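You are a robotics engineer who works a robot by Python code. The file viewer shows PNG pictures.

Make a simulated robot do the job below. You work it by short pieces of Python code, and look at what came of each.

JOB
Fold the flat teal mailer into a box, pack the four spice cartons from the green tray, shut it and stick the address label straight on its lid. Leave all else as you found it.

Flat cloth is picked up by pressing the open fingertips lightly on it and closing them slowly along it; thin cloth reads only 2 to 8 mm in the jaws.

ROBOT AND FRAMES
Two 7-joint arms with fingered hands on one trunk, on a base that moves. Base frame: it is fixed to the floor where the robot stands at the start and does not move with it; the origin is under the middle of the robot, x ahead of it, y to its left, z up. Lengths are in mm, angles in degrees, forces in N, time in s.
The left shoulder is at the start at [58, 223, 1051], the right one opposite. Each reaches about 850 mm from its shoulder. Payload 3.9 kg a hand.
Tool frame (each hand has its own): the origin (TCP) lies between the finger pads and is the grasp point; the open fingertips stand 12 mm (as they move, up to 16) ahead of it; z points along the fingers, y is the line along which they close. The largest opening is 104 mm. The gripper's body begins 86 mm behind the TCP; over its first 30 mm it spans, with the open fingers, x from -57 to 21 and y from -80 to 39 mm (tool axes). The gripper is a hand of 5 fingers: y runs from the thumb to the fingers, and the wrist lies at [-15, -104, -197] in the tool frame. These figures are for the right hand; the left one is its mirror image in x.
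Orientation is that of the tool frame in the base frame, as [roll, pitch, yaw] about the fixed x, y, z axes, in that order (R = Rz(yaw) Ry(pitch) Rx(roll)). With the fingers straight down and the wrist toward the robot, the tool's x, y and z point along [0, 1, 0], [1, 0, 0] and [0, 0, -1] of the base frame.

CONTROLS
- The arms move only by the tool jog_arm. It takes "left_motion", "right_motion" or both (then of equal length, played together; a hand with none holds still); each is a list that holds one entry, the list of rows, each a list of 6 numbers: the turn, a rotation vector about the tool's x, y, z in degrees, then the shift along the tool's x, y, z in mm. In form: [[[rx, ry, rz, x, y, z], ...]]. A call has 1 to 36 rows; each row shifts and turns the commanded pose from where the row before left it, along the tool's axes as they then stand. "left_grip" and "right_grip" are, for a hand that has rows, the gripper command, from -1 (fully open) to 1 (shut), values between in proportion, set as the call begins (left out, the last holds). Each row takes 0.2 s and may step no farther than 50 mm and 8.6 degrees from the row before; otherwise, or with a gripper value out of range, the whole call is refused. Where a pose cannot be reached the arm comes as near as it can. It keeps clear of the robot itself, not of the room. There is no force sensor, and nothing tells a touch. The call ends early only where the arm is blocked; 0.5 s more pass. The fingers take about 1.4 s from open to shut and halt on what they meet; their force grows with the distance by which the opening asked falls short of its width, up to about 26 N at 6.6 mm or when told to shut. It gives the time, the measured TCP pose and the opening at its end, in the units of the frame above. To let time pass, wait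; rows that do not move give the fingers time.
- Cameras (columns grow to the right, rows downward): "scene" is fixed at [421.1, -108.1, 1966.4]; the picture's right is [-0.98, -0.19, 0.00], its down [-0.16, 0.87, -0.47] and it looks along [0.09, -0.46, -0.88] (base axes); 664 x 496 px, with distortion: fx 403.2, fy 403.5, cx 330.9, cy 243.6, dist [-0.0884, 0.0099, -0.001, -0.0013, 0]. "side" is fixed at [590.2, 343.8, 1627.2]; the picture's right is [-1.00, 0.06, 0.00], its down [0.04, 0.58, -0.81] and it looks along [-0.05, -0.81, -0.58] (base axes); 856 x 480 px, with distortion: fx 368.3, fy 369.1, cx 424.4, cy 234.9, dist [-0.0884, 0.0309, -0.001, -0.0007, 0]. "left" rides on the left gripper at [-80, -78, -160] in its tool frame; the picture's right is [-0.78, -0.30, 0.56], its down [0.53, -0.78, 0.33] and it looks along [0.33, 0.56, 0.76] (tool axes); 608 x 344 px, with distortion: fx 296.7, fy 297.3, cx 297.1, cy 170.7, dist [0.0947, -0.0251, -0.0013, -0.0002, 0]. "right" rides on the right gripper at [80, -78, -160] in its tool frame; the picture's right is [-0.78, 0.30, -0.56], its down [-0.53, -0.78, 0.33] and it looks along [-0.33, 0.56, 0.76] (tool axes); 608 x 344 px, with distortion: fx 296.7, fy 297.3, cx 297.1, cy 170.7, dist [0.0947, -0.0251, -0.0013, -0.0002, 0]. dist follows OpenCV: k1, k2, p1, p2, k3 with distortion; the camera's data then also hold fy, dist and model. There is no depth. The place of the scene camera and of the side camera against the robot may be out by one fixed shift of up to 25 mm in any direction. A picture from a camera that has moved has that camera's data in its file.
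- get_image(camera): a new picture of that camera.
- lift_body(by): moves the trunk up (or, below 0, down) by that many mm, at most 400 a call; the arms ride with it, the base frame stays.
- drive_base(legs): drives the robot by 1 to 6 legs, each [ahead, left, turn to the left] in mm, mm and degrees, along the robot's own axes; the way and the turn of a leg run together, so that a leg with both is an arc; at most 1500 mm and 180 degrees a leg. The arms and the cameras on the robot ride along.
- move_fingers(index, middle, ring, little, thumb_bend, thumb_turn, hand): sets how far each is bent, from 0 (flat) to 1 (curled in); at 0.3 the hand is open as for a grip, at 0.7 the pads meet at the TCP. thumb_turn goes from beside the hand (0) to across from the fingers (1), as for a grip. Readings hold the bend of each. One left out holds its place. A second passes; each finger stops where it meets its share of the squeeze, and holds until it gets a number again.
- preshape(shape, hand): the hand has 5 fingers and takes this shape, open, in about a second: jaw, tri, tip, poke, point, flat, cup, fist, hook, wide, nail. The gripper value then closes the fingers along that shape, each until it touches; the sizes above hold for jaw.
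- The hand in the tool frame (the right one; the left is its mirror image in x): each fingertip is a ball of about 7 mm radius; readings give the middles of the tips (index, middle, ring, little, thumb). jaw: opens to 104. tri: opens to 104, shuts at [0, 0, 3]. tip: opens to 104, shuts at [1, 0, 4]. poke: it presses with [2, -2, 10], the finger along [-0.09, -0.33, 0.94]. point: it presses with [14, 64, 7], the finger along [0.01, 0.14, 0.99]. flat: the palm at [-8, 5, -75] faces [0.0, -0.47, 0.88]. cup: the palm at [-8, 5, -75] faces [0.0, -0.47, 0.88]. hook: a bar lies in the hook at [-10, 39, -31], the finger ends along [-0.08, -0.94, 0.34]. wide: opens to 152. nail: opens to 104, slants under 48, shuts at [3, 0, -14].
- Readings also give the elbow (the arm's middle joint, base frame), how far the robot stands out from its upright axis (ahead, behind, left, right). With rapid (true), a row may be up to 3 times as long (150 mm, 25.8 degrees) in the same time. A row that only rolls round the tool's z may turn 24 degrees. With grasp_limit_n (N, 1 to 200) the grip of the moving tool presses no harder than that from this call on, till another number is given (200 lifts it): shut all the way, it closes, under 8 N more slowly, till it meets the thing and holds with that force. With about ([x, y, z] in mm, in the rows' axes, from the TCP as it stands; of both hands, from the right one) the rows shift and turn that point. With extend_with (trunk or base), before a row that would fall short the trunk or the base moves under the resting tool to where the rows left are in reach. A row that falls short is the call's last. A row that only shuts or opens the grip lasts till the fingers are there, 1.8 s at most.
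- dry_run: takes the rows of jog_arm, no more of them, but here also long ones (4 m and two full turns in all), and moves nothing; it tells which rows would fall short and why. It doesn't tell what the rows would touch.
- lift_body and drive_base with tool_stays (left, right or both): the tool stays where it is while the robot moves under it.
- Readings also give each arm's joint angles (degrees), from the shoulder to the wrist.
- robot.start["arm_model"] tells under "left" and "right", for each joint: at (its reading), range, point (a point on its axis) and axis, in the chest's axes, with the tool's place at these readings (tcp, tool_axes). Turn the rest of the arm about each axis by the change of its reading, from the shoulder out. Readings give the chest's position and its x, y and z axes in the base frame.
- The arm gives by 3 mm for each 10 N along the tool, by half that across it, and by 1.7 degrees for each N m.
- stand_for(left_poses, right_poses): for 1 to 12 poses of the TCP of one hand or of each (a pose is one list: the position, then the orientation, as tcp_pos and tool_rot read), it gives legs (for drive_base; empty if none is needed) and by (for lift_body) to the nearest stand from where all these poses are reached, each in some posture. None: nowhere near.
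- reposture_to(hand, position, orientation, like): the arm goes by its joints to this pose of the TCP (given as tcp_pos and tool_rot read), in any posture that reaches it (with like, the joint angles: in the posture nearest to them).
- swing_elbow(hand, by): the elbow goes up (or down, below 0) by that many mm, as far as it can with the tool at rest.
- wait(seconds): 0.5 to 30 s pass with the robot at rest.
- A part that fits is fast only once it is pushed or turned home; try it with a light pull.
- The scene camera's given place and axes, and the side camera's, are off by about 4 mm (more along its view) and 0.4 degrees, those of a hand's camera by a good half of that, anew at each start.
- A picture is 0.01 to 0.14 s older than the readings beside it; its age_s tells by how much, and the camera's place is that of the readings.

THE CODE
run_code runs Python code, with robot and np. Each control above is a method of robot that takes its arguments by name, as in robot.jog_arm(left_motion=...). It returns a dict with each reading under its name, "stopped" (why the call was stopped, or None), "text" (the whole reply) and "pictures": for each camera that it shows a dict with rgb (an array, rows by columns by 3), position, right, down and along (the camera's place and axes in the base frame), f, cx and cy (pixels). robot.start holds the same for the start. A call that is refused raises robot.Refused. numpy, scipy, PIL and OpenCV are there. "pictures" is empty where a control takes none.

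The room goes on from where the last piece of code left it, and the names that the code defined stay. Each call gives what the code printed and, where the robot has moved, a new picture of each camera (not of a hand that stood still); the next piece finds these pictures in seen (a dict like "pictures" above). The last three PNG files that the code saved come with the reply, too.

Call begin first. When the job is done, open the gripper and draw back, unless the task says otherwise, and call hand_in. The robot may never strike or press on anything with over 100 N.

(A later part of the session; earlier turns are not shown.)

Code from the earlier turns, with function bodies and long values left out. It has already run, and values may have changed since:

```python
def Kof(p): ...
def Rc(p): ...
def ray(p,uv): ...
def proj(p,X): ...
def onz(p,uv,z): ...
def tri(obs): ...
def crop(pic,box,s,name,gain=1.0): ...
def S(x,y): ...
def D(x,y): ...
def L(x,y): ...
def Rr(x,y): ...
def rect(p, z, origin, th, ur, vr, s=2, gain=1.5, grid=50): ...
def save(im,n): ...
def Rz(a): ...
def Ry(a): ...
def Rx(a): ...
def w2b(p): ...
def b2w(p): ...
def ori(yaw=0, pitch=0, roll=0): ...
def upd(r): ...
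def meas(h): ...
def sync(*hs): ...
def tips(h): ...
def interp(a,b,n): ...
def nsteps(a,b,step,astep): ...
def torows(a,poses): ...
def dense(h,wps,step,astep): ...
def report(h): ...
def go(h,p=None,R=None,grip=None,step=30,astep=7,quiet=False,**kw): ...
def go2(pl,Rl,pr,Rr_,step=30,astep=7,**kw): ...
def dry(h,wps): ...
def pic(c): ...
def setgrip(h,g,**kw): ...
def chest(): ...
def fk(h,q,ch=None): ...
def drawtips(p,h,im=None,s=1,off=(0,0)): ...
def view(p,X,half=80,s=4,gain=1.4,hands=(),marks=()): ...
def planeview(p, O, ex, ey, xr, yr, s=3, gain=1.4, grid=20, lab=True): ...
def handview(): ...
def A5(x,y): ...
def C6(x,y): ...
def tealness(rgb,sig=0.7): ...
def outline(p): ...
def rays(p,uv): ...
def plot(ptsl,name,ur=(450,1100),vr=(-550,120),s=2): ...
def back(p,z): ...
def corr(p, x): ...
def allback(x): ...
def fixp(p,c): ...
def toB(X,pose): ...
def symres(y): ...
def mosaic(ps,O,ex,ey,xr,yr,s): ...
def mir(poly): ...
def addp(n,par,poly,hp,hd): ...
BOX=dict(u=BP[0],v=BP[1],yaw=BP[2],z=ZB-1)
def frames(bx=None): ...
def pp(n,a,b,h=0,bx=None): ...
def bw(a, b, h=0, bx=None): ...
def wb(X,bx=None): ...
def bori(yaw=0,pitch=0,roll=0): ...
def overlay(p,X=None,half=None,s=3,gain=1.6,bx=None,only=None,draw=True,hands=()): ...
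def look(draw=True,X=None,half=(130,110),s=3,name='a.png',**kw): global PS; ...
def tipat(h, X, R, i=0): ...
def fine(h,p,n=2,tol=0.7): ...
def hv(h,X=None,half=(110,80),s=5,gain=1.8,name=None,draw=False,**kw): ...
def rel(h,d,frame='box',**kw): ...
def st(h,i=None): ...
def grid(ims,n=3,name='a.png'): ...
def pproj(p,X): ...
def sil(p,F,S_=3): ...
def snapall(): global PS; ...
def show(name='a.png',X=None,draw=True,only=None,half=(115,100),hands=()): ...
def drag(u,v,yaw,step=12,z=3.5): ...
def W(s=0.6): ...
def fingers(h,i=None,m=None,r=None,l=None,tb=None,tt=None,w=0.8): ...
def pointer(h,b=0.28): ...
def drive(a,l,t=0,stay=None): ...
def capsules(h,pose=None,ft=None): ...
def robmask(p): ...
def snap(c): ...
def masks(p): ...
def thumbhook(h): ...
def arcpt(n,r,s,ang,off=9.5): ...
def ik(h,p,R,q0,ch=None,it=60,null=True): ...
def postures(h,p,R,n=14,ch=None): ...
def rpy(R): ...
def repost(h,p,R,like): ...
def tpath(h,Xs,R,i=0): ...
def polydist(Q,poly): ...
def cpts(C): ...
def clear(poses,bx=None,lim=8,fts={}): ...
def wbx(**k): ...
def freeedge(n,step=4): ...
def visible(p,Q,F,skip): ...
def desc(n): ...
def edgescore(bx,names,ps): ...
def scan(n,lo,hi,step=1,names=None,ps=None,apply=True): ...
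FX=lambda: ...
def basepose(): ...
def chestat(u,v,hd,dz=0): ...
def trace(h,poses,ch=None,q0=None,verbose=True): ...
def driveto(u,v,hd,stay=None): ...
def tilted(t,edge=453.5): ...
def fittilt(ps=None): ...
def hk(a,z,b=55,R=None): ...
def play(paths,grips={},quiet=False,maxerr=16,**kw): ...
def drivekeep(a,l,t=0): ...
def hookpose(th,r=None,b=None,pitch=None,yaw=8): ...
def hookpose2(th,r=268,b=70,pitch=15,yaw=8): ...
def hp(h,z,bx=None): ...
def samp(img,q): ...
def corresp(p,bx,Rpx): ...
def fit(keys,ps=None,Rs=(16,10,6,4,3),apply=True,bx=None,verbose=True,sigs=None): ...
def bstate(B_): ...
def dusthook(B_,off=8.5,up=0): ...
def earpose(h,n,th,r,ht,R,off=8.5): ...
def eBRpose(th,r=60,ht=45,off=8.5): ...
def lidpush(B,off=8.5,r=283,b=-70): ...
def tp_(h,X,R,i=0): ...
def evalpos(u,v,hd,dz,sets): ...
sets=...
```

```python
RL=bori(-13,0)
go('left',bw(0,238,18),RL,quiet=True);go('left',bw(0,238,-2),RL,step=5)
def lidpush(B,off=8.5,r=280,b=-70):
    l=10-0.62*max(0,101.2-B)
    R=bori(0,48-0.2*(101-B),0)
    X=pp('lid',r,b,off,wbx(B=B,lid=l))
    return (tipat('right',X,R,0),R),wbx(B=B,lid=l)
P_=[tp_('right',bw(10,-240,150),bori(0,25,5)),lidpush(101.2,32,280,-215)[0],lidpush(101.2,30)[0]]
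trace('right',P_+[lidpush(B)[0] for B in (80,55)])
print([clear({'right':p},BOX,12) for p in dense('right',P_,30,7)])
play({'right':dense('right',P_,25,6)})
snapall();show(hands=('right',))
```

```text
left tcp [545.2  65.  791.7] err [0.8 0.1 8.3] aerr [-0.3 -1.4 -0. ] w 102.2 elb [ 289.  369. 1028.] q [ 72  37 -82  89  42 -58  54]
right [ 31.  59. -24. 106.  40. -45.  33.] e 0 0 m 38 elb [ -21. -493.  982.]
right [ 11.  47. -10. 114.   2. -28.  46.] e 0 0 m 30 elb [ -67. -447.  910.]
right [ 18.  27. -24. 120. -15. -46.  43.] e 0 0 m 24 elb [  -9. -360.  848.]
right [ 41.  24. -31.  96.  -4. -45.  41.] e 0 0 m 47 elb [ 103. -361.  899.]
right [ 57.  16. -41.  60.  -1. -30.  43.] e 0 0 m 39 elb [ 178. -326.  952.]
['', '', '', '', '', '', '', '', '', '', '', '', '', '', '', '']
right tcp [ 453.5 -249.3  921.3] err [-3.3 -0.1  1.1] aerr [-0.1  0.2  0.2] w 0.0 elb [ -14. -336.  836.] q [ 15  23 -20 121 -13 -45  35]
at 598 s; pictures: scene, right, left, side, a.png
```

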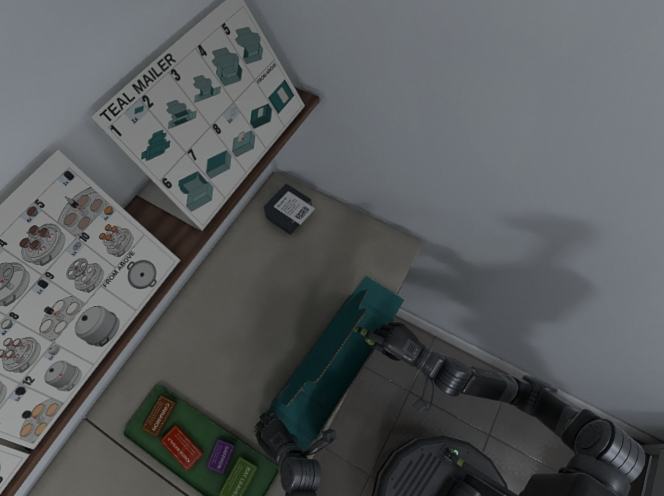

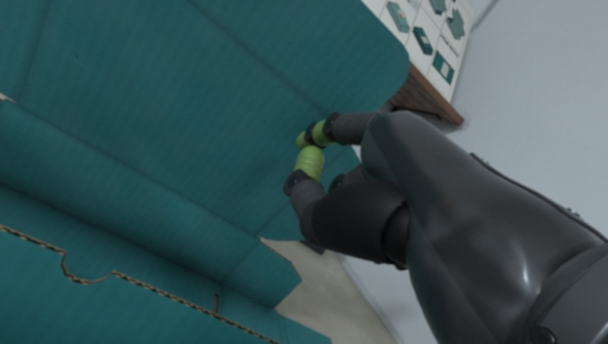

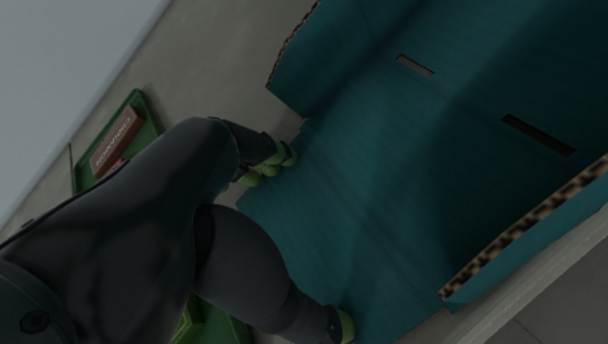

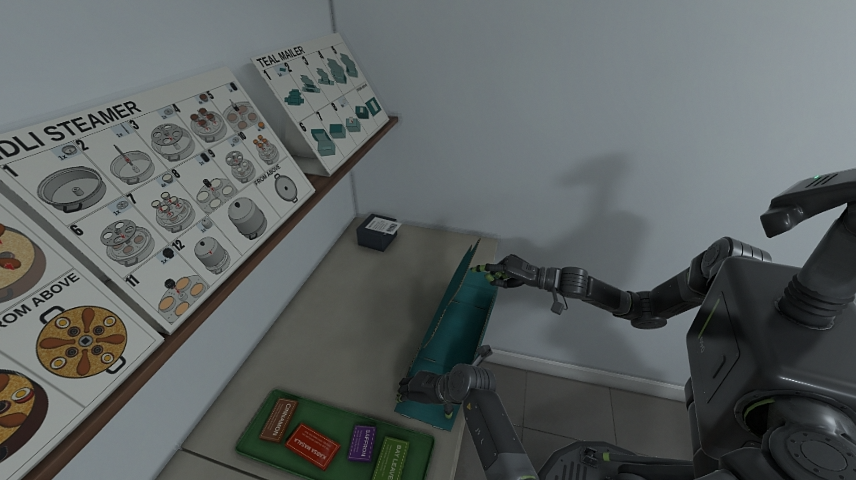

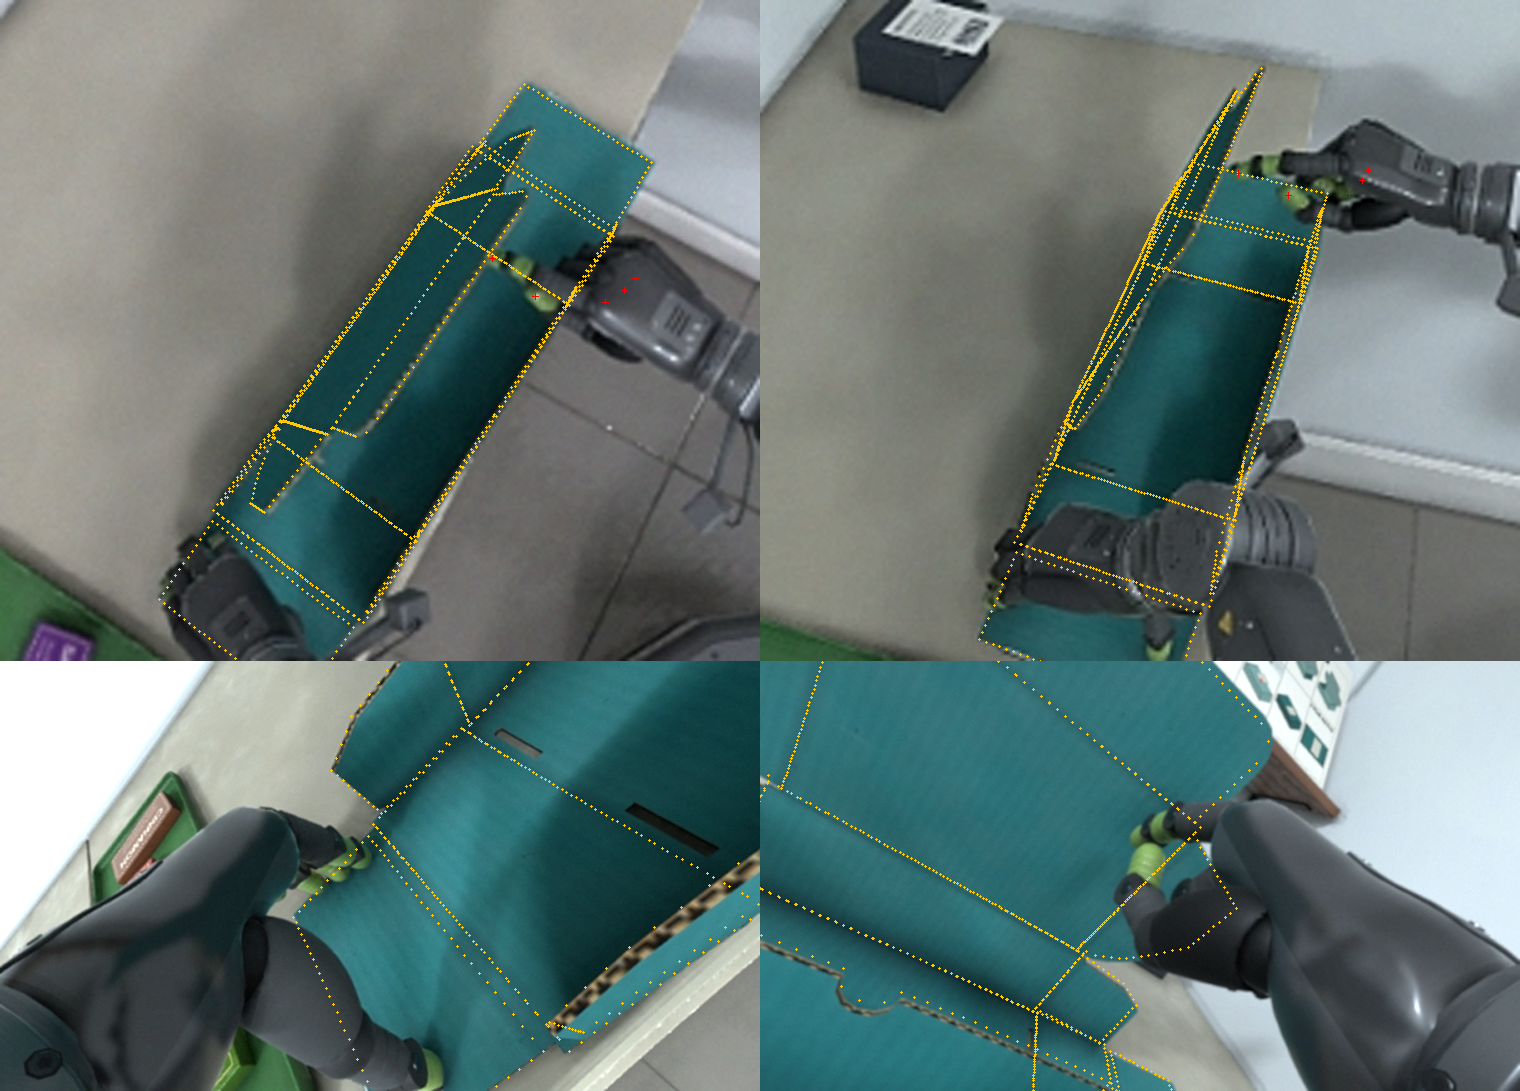

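```python
play({'right':[lidpush(101.2,20)[0]]+[lidpush(B)[0] for B in np.arange(101,61,-3.)]})
snapall();BOX.update(B=62,lid=-14);scan('B',50,75,2);fit(['u','v','yaw','B','lid']);show()
```

```text
right tcp [ 653.1 -268.5  911. ] err [-1.   0.8  0. ] aerr [-0.1 -0.1  0.2] w 96.1 elb [ 157. -308.  916.] q [ 49  13 -27  72  -1 -35  29]
scan B [(64.0, 23.0)]
fit u=522.9(0.6) v=-171.7(0.8) yaw=-6.5(0.2) B=52.8(1.7) lid=1.5(2.4) n 588 med 0.9
at 605 s; pictures: scene, right, side, a.png
```

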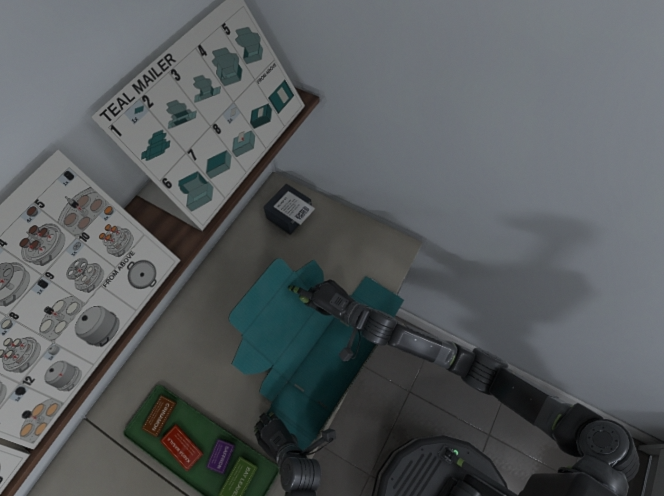

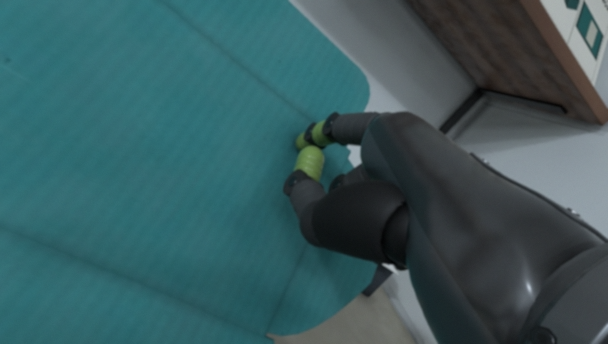

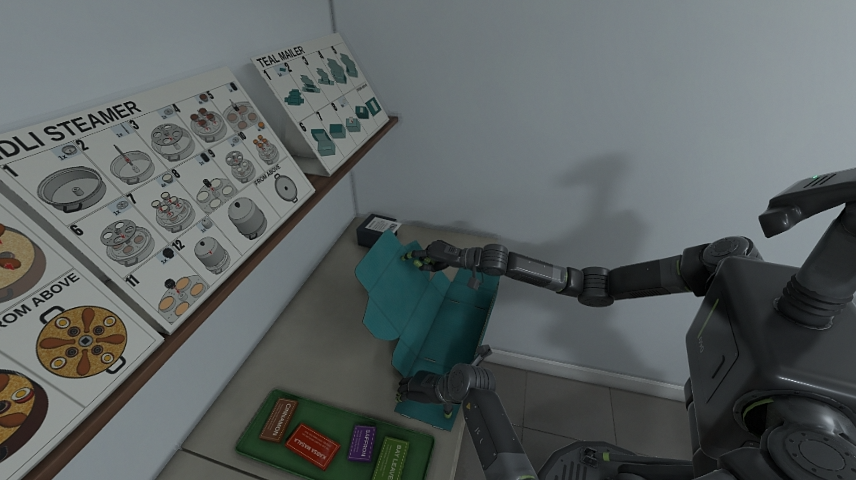

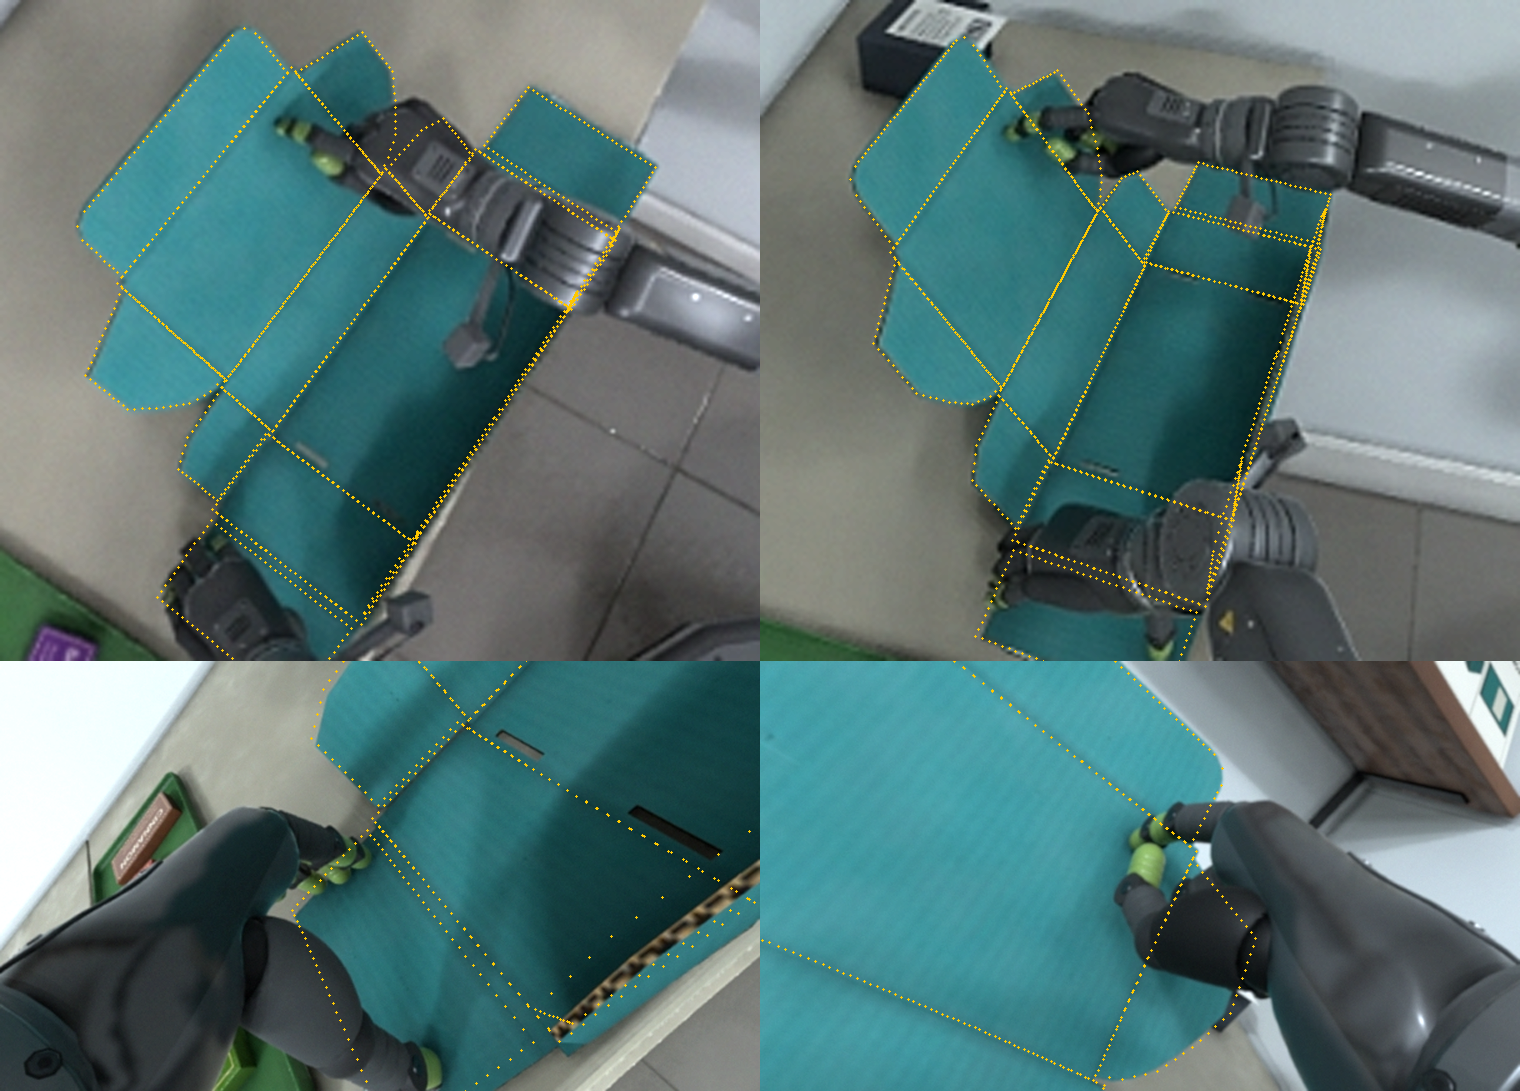

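```python
play({'right':[lidpush(B,o)[0] for B,o in zip(np.arange(65,102,4.),np.linspace(8.5,35,10))]})
W(1)
snapall();BOX.update(B=75,lid=5);scan('B',50,100,2);fit(['u','v','yaw','B','lid']);show()
```

```text
right tcp [ 455.  -249.5  920.9] err [-0.  -0.2 -0.1] aerr [0.2 0.2 0.1] w 0.0 elb [  -9. -334.  834.] q [ 16  22 -20 121 -14 -46  36]
scan B [(54.0, 32.9), (96.0, 16.9), (76.0, 16.9)]
fit u=520.0(0.6) v=-172.7(0.7) yaw=-6.0(0.2) B=52.8(1.2) lid=7.2(1.7) n 784 med 0.94
at 610 s; pictures: scene, right, side, a.png
```

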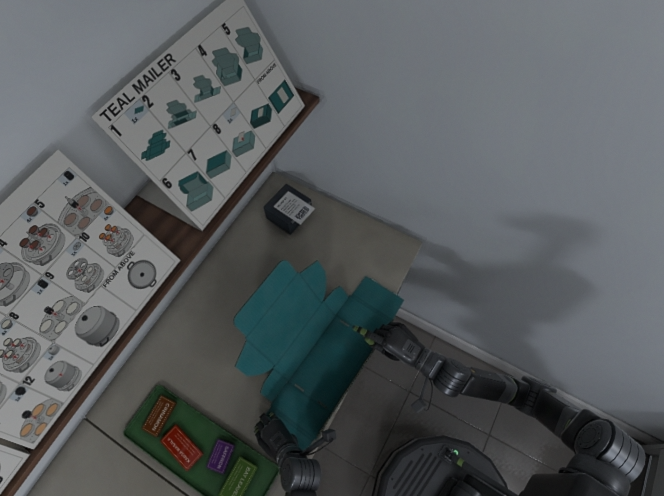

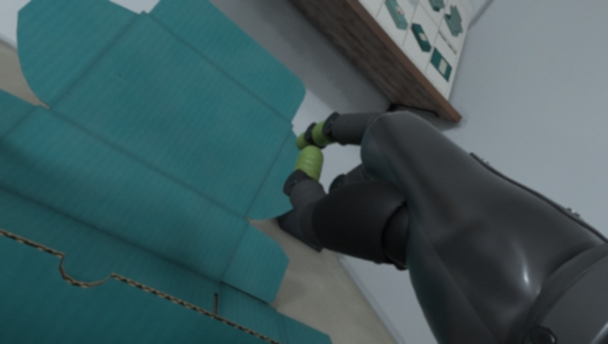

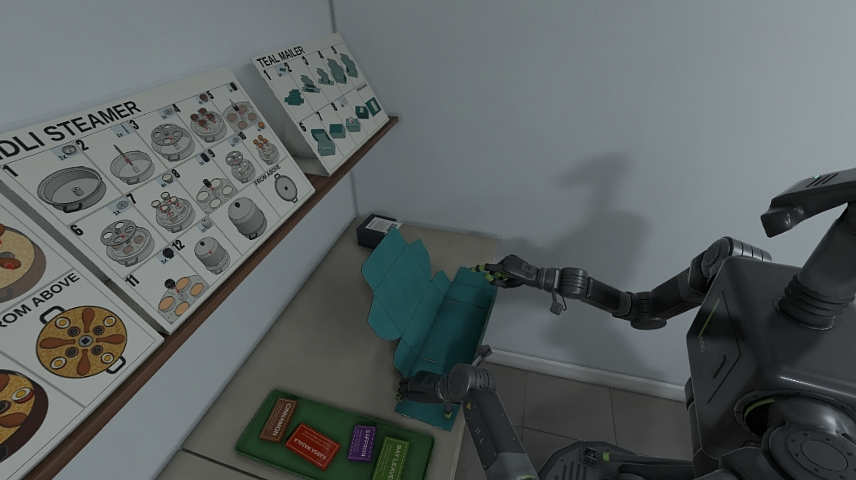

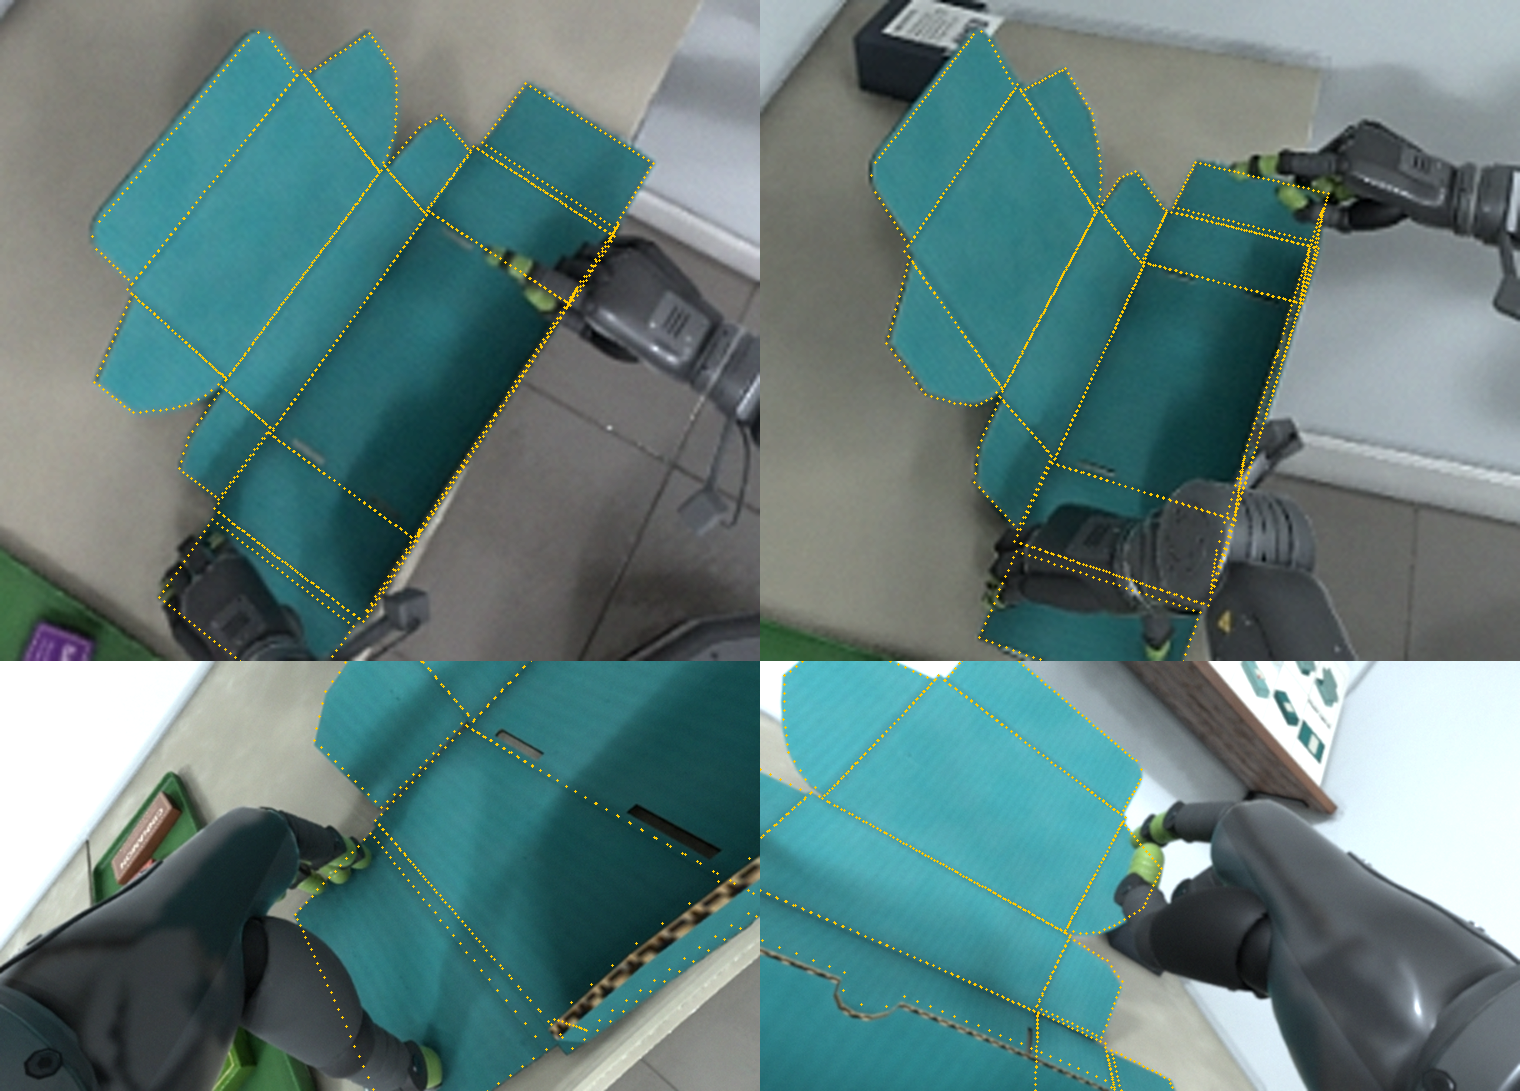

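```python
def eBRpose(th,B=86,r=60,ht=36,off=8.5):
    bx=wbx(B=B,eBR=max(th,0),lid=7)
    roll=np.interp(th,[0,30,80,135],[38,36,18,12]);pit=np.interp(th,[0,45,135],[-14,-14,2])
    R=bori(0,pit,roll)
    X=pp('eBR',76+ht,-(117+r),-off,bx)
    return tp_('right',X,R),bx
HL=(bw(3,52,-1),bori(-2,0,0))
for B in (53,65,76,86):
    p,b=eBRpose(0,B,60,45);print(B,wb(p[0]).round(0),clear({'right':p},b,12))
for th in (0,15,30,45,60,75,90,105,120,135):
    p,b=eBRpose(th);print(th,wb(p[0]).round(0),clear({'right':p},b,12),clear({'right':p,'left':HL},b,-99))
trace('right',[eBRpose(0,53,110,45,25)[0],eBRpose(0,53,60,45)[0]]+[eBRpose(t)[0] for t in (0,45,90,135)])
print(clear({'left':HL},wbx(B=86,lid=7),12))
trace('left',[(bw(0,238,100),bori(-10,0,0)),(bw(3,52,100),HL[1]),HL])
```

```text
53 [  50. -198.   32.] r.f0-eBR:-6
65 [  42. -198.   39.] r.f0-eBR:-3
76 [  35. -198.   43.] r.f0-eBR:-1 r.th-eBR:11
86 [  27. -198.   46.] r.f0-eBR:0 r.th-eBR:10
0 [  27. -198.   37.] r.f0-eBR:0 r.th-eBR:6 HANDS cam-cam:193
15 [  11. -198.   38.] r.f0-eBR:-1 r.th-eBR:5 HANDS cam-cam:186
30 [  -4. -194.   40.] r.f0-eBR:-1 r.th-eBR:5 HANDS cam-cam:177
45 [ -18. -185.   43.] r.f0-eBR:-1 r.th-eBR:5 HANDS cam-cam:152
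60 [ -30. -172.   43.] r.f0-eBR:-1 r.th-eBR:6 HANDS cam-cam:120
75 [ -38. -157.   42.] r.f0-eBR:0 r.th-eBR:8 HANDS cam-cam:89
90 [ -43. -141.   41.] r.f0-eBR:-1 r.th-eBR:11 HANDS cam-cam:66
105 [ -43. -124.   38.] r.f0-eBR:-1 HANDS cam-cam:47
120 [ -40. -108.   36.] r.f0-eBR:-1 HANDS cam-cam:30
135 [-32. -94.  33.] r.f0-eBR:-1 HANDS cam-cam:15
right [ 70.  27. -31.  22.  82. -73. -19.] e 48 3 m 20 elb [ 180. -389. 1025.]
right [ 70.  24. -30.  22.  80. -73. -17.] e 20 1 m 20 elb [ 191. -375. 1025.]
right [ 70.  25. -29.  22.  80. -75. -17.] e 0 0 m 20 elb [ 187. -380. 1025.]
right [ 58.  39. -39.  59.  82. -71.   5.] e 0 0 m 44 elb [ 116. -434.  988.]
right [ 55.  46. -51.  87.  64. -62.  31.] e 0 0 m 53 elb [  82. -460.  994.]
right [ 55.  43. -57.  94.  46. -58.  46.] e 0 0 m 50 elb [  95. -447.  984.]
l.f3-base:10 l.f2-base:-8 l.f0-base:-7 l.f1-base:-7 l.th-base:-11 l.th-F:9 l.f0-B:5 l.f3-B:7 l.f2-B:4 l.f1-B:4 l.f0-table:-6 l.f2-table:-3 l.f1-table:-7 l.th-table:-7
left [ 79.  38. -77.  94.  49. -70.  52.] e 0 0 m 45 elb [ 301.  371. 1064.]
left [ 84.   6. -84.  72.  45. -78.  71.] e 0 0 m 29 elb [ 331.  195. 1078.]
left [ 71.   4. -81.  66.  32. -71.  69.] e 0 0 m 27 elb [ 309.  186. 1006.]
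at 610 s; pictures: none, as the robot has not moved
```

```python
HL=(bw(3,72,-1),bori(-2,0,0))
sets['ear']=('right',[eBRpose(0)[0],eBRpose(0,53,110,45,25)[0],eBRpose(0,53,60,45)[0]]+[eBRpose(t)[0] for t in (0,45,90,135)])
sets['earF']=('right',[tp_('right',bw(-90,-175,35),bori(0,10,0)),tp_('right',bw(-30,-85,35),bori(0,10,10))])
sets['hold']=('left',[HL]); sets.pop('lid',None)
for u,v,hd,dz in [(-62,14,-10,0),(-30,0,-10,0),(-10,0,-10,0),(-30,-15,-8,0),(-62,14,-10,-60),(-40,0,-8,-30),(-20,10,-6,0)]:
    evalpos(u,v,hd,dz,sets)
```

```text
(-62, 14, -10, 0)  pinch:e0 m23 ev-446| under:e0 m29 ev-299| ear:e53 m19 ev-460| hold:e0 m30 ev204| earF:e0 m23 ev-502|
(-30, 0, -10, 0)  pinch:e0 m28 ev-474| under:e0 m24 ev-304| ear:e21 m17 ev-489| hold:e0 m34 ev216| earF:e0 m16 ev-521|
(-10, 0, -10, 0)  pinch:e0 m30 ev-484| under:e0 m21 ev-302| ear:e0 m5 ev-497| hold:e0 m35 ev222| earF:e0 m13 ev-525|
(-30, -15, -8, 0)  pinch:e0 m30 ev-491| under:e0 m23 ev-313| ear:e3 m9 ev-505| hold:e0 m34 ev213| earF:e0 m13 ev-537|
(-62, 14, -10, -60)  pinch:e0 m25 ev-468| under:e0 m18 ev-309| ear:e25 m17 ev-487| hold:e0 m33 ev218| earF:e0 m15 ev-521|
(-40, 0, -8, -30)  pinch:e0 m28 ev-485| under:e0 m18 ev-302| ear:e1007 m0 ev-451| hold:e0 m33 ev217| earF:e0 m12 ev-533|
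(-20, 10, -6, 0)  pinch:e0 m29 ev-480| under:e0 m20 ev-294| ear:e2 m9 ev-492| hold:e0 m28 ev214| earF:e0 m13 ev-527|
at 610 s; pictures: none, as the robot has not moved
```

```python
pr=tp_('right',bw(20,-255,130),bori(0,10,20))
print([clear({'right':p},BOX,12) for p in dense('right',[pr],30,7)])
go('right',*pr,quiet=True)
rel('left',[0,0,30],step=10);go('left',bw(0,225,110),bori(-8,0,0),quiet=True)
driveto(-25,0,-10,'both')
go('left',bw(0,72,110),HL[1],quiet=True);go('left',bw(0,72,25),HL[1],step=15)
snapall();fit(['u','v','yaw','B','lid','F']);show(hands=('left',))
```

```text
['', '', '', '', '', '', '']
drive None [-21.8   6.8  -9.8]
left tcp [ 528.2 -102.1  810.2] err [ 0.7 -1.  -0.2] aerr [-0.  -0.3  0.1] w 103.4 elb [ 352.  223. 1022.] q [ 74  14 -84  85  34 -78  76]
fit u=517.8(0.5) v=-173.5(0.5) yaw=-5.5(0.1) B=52.6(1.2) lid=5.4(1.5) F=91.8(0.7) n 749 med 0.73
at 622 s; pictures: scene, right, left, side, a.png
```

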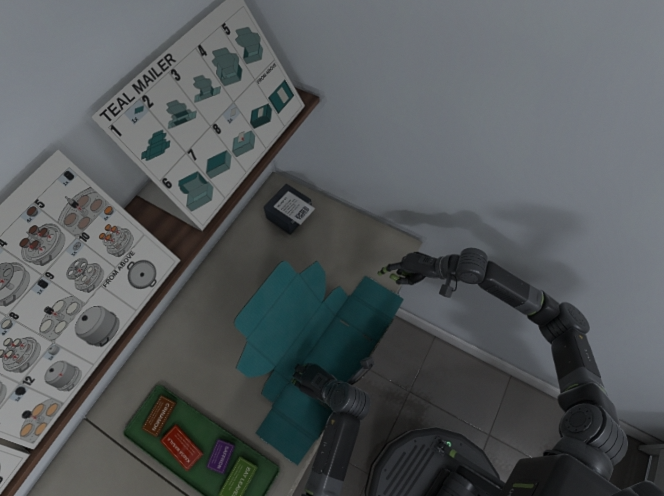

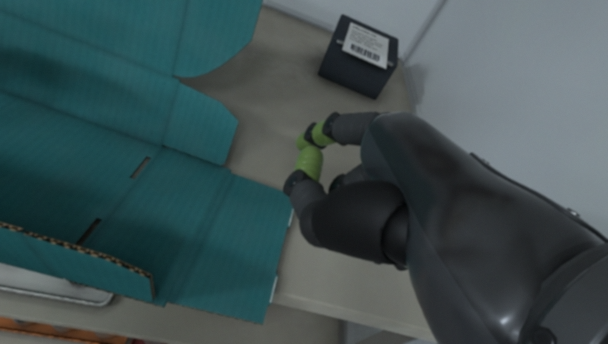

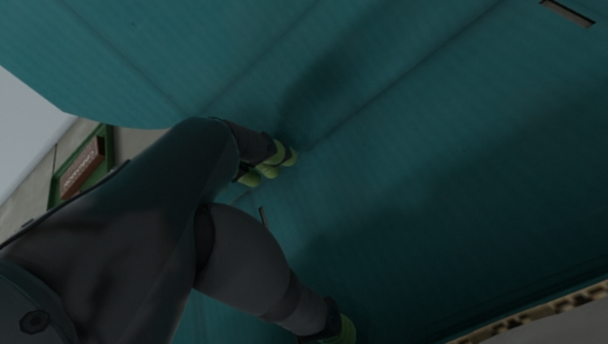

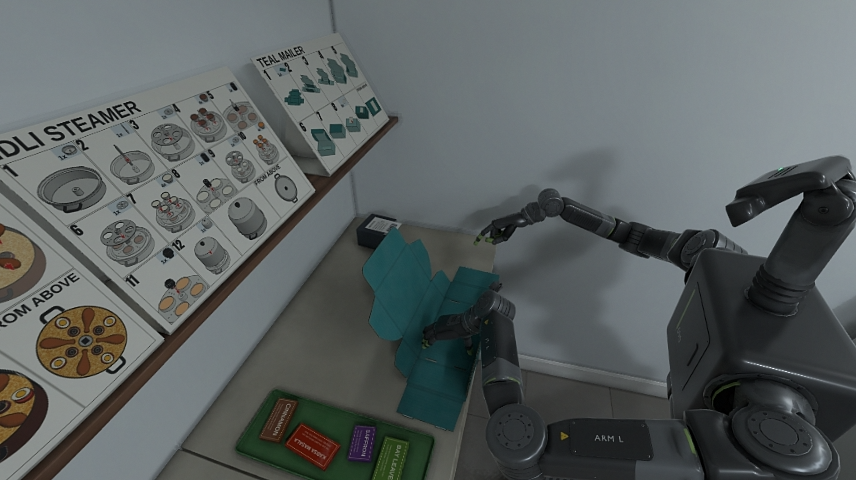

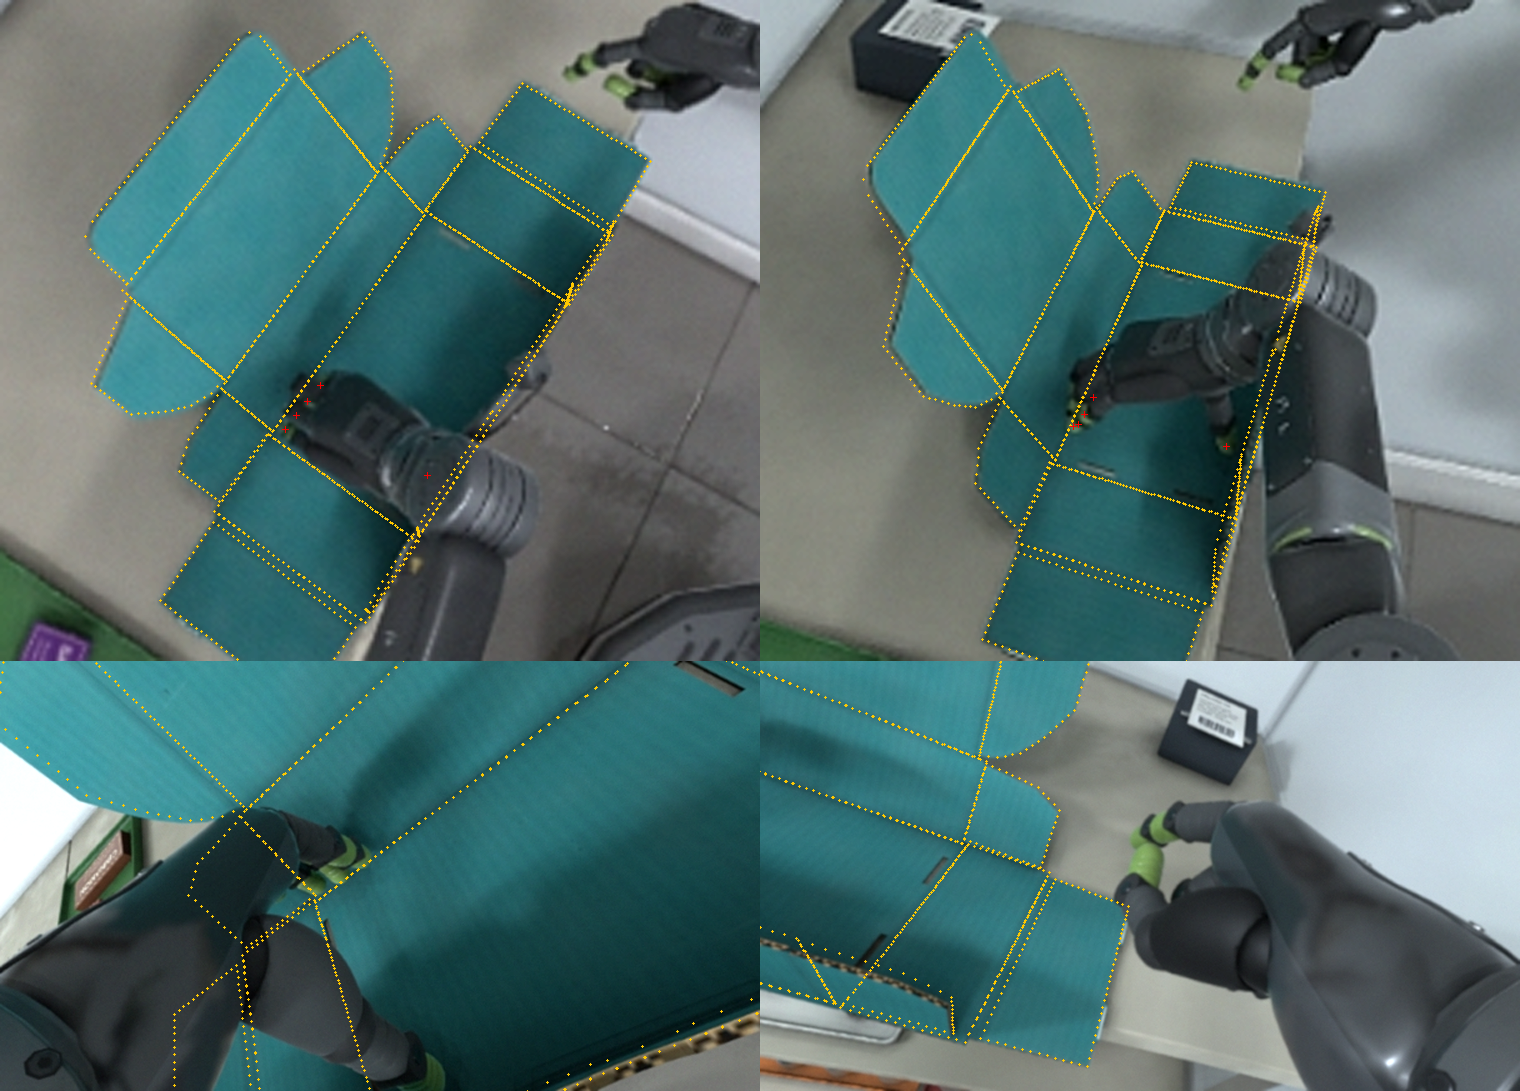

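```python
BOX.update(u=519.5,v=-173,yaw=-5.7,F=89)
HL=(bw(2,72,-2),bori(-1,0,0))
go('left',bw(2,72,14),HL[1],quiet=True);go('left',*HL,step=4)
def eBRpose(th,B=86,r=60,ht=36,off=8.5):
    bx=wbx(B=B,eBR=max(th,0),lid=7)
    roll=np.interp(th,[0,30,80,135],[38,36,18,12]);pit=np.interp(th,[0,45,135],[-10,-13,2])
    R=bori(0,pit,roll)
    X=pp('eBR',76+ht,-(117+r),-off,bx)
    return tp_('right',X,R),bx
P_=[eBRpose(0,53,125,90,0)[0],eBRpose(0,53,105,50,19)[0],eBRpose(0,53,62,50,19)[0]]
trace('right',P_)
print([clear({'right':p},BOX,10) for p in dense('right',P_,30,7)], wb(tipat('right',P_[-1][0],-P_[-1][1],0)))
play({'right':dense('right',P_[:2],25,6)},quiet=True);go('right',*P_[2],step=10)
snapall();show(hands=('right',))
```

```text
left tcp [ 529.2 -103.3  792.1] err [ 0.5 -1.8  8.7] aerr [-0.4 -1.5  0. ] w 102.8 elb [ 353.  220. 1011.] q [ 72  13 -86  83  31 -76  79]
right [ 77.  27. -25.  12.  77. -76. -24.] e 3 0 m 10 elb [ 227. -406. 1061.]
right [ 68.  27. -23.  20.  78. -73. -22.] e 0 0 m 18 elb [ 213. -405. 1019.]
right [ 61.  28. -27.  38.  79. -71. -10.] e 0 0 m 36 elb [ 192. -408.  986.]
['', '', '', '', '', '', '', 'r.f0-eBR:6 r.th-eBR:4'] [ 121.3 -179.    27. ]
right tcp [ 558.3 -376.1  811.9] err [-1.5 -1.2 -0.2] aerr [-0.1  0.2  0.2] w 0.0 elb [ 191. -404.  982.] q [ 60  28 -23  40  76 -72  -9]
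at 629 s; pictures: scene, right, left, side, a.png
```

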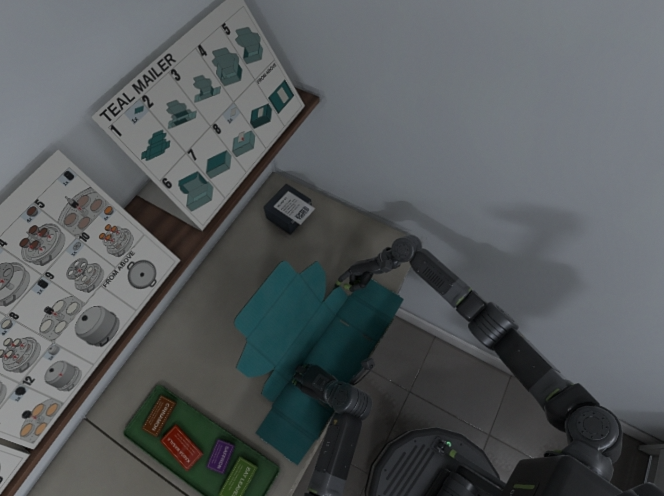

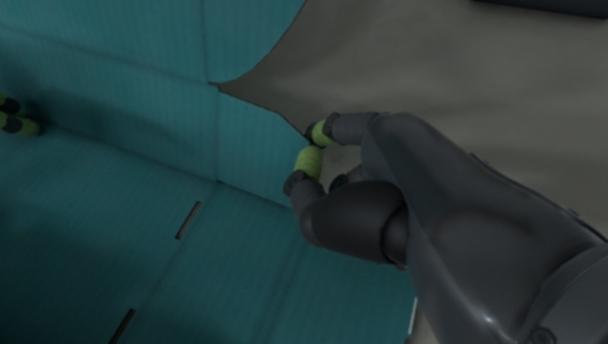

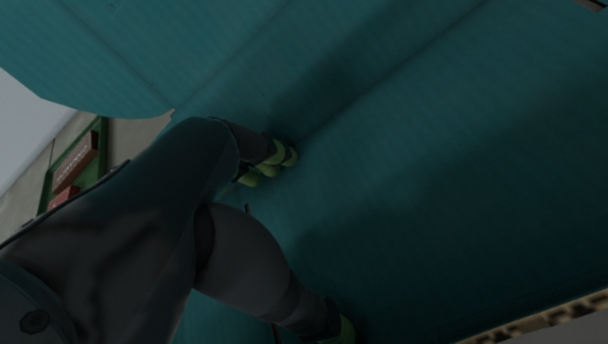

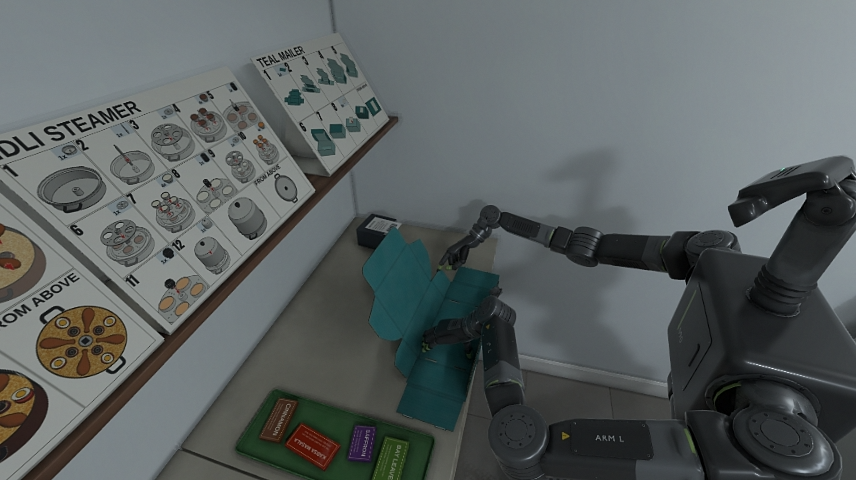

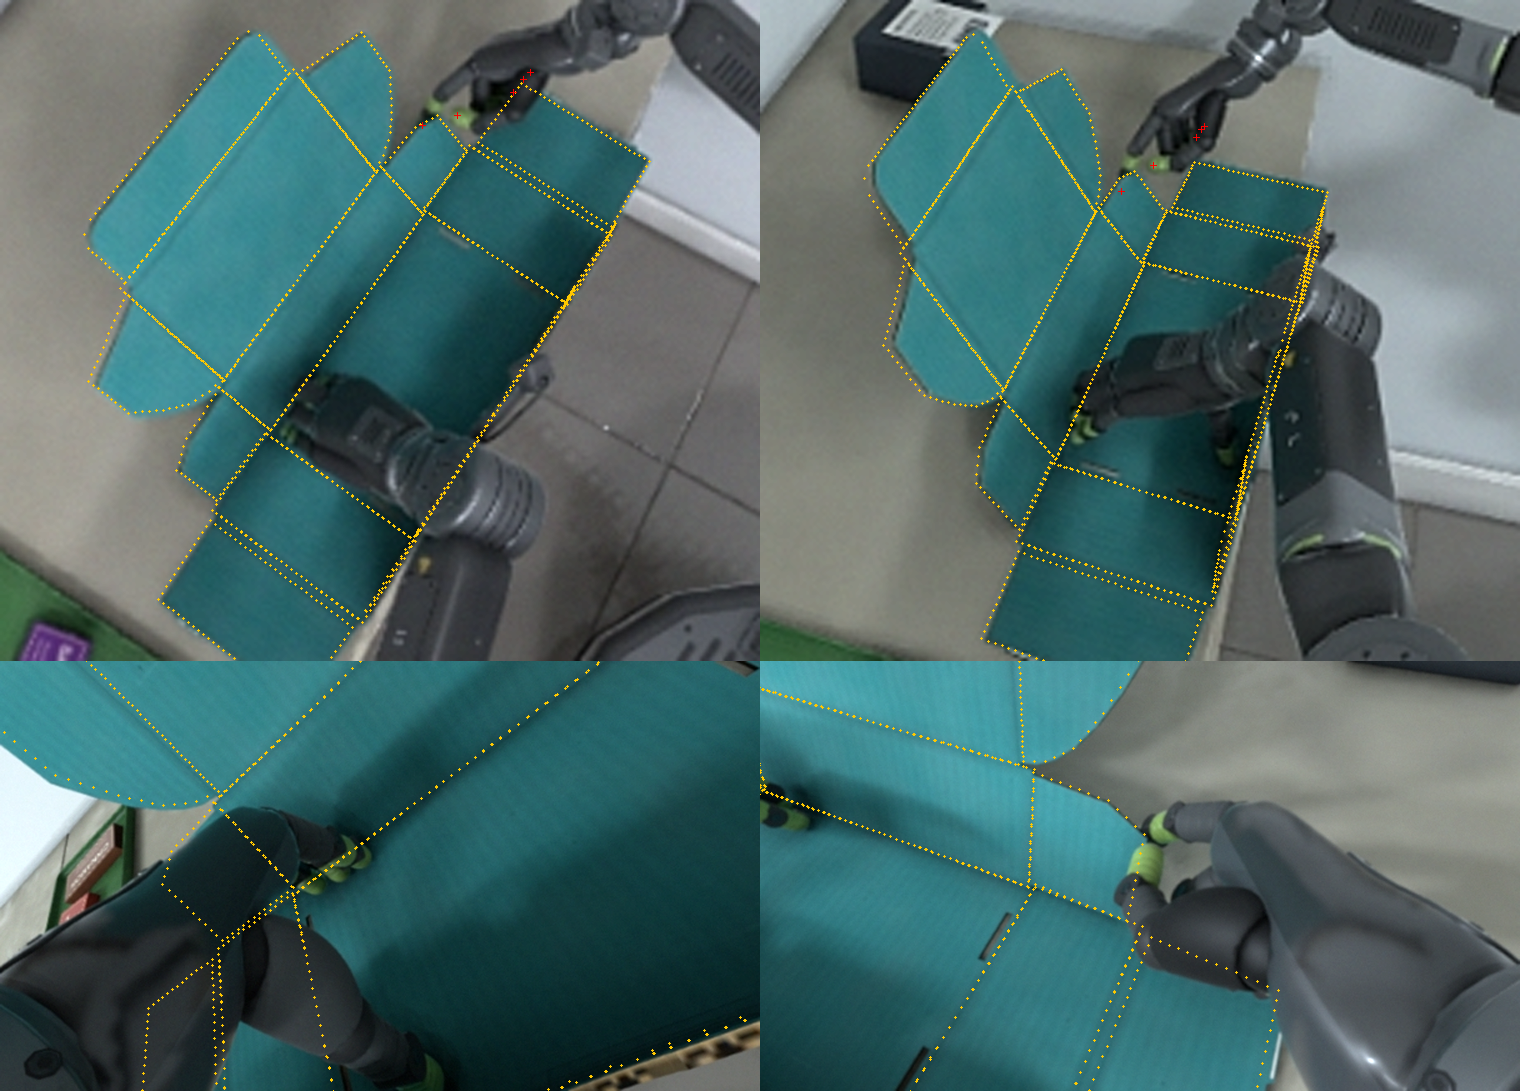

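```python
P_=[eBRpose(0,B,60,np.interp(B,[53,86],[48,36]),o)[0] for B,o in zip(np.linspace(53,86,9),np.linspace(14,8.5,9))]+[eBRpose(t)[0] for t in (5,10,15,20)]
play({'right':P_})
snapall();BOX.update(B=80,eBR=20,lid=7);scan('B',50,100,2);fit(['B','lid']);scan('eBR',0,70,4);fit(['B','lid','eBR']);show()
```

```text
right tcp [ 504.  -367.4  822.5] err [-1.2  0.2  0.6] aerr [-0.1 -0.1  0.1] w 0.0 elb [ 132. -438.  952.] q [ 48  36 -23  64  78 -74   3]
scan B [(74.0, 25.1)]
fit B=75.6(0.9) lid=3.0(1.2) n 601 med 1.07
scan eBR [(24.0, 8.1), (52.0, 3.0), (68.0, 1.9)]
fit B=74.9(1.0) lid=4.1(1.3) eBR=23.7(2.2) n 598 med 1.05
at 632 s; pictures: scene, right, left, side, a.png
```

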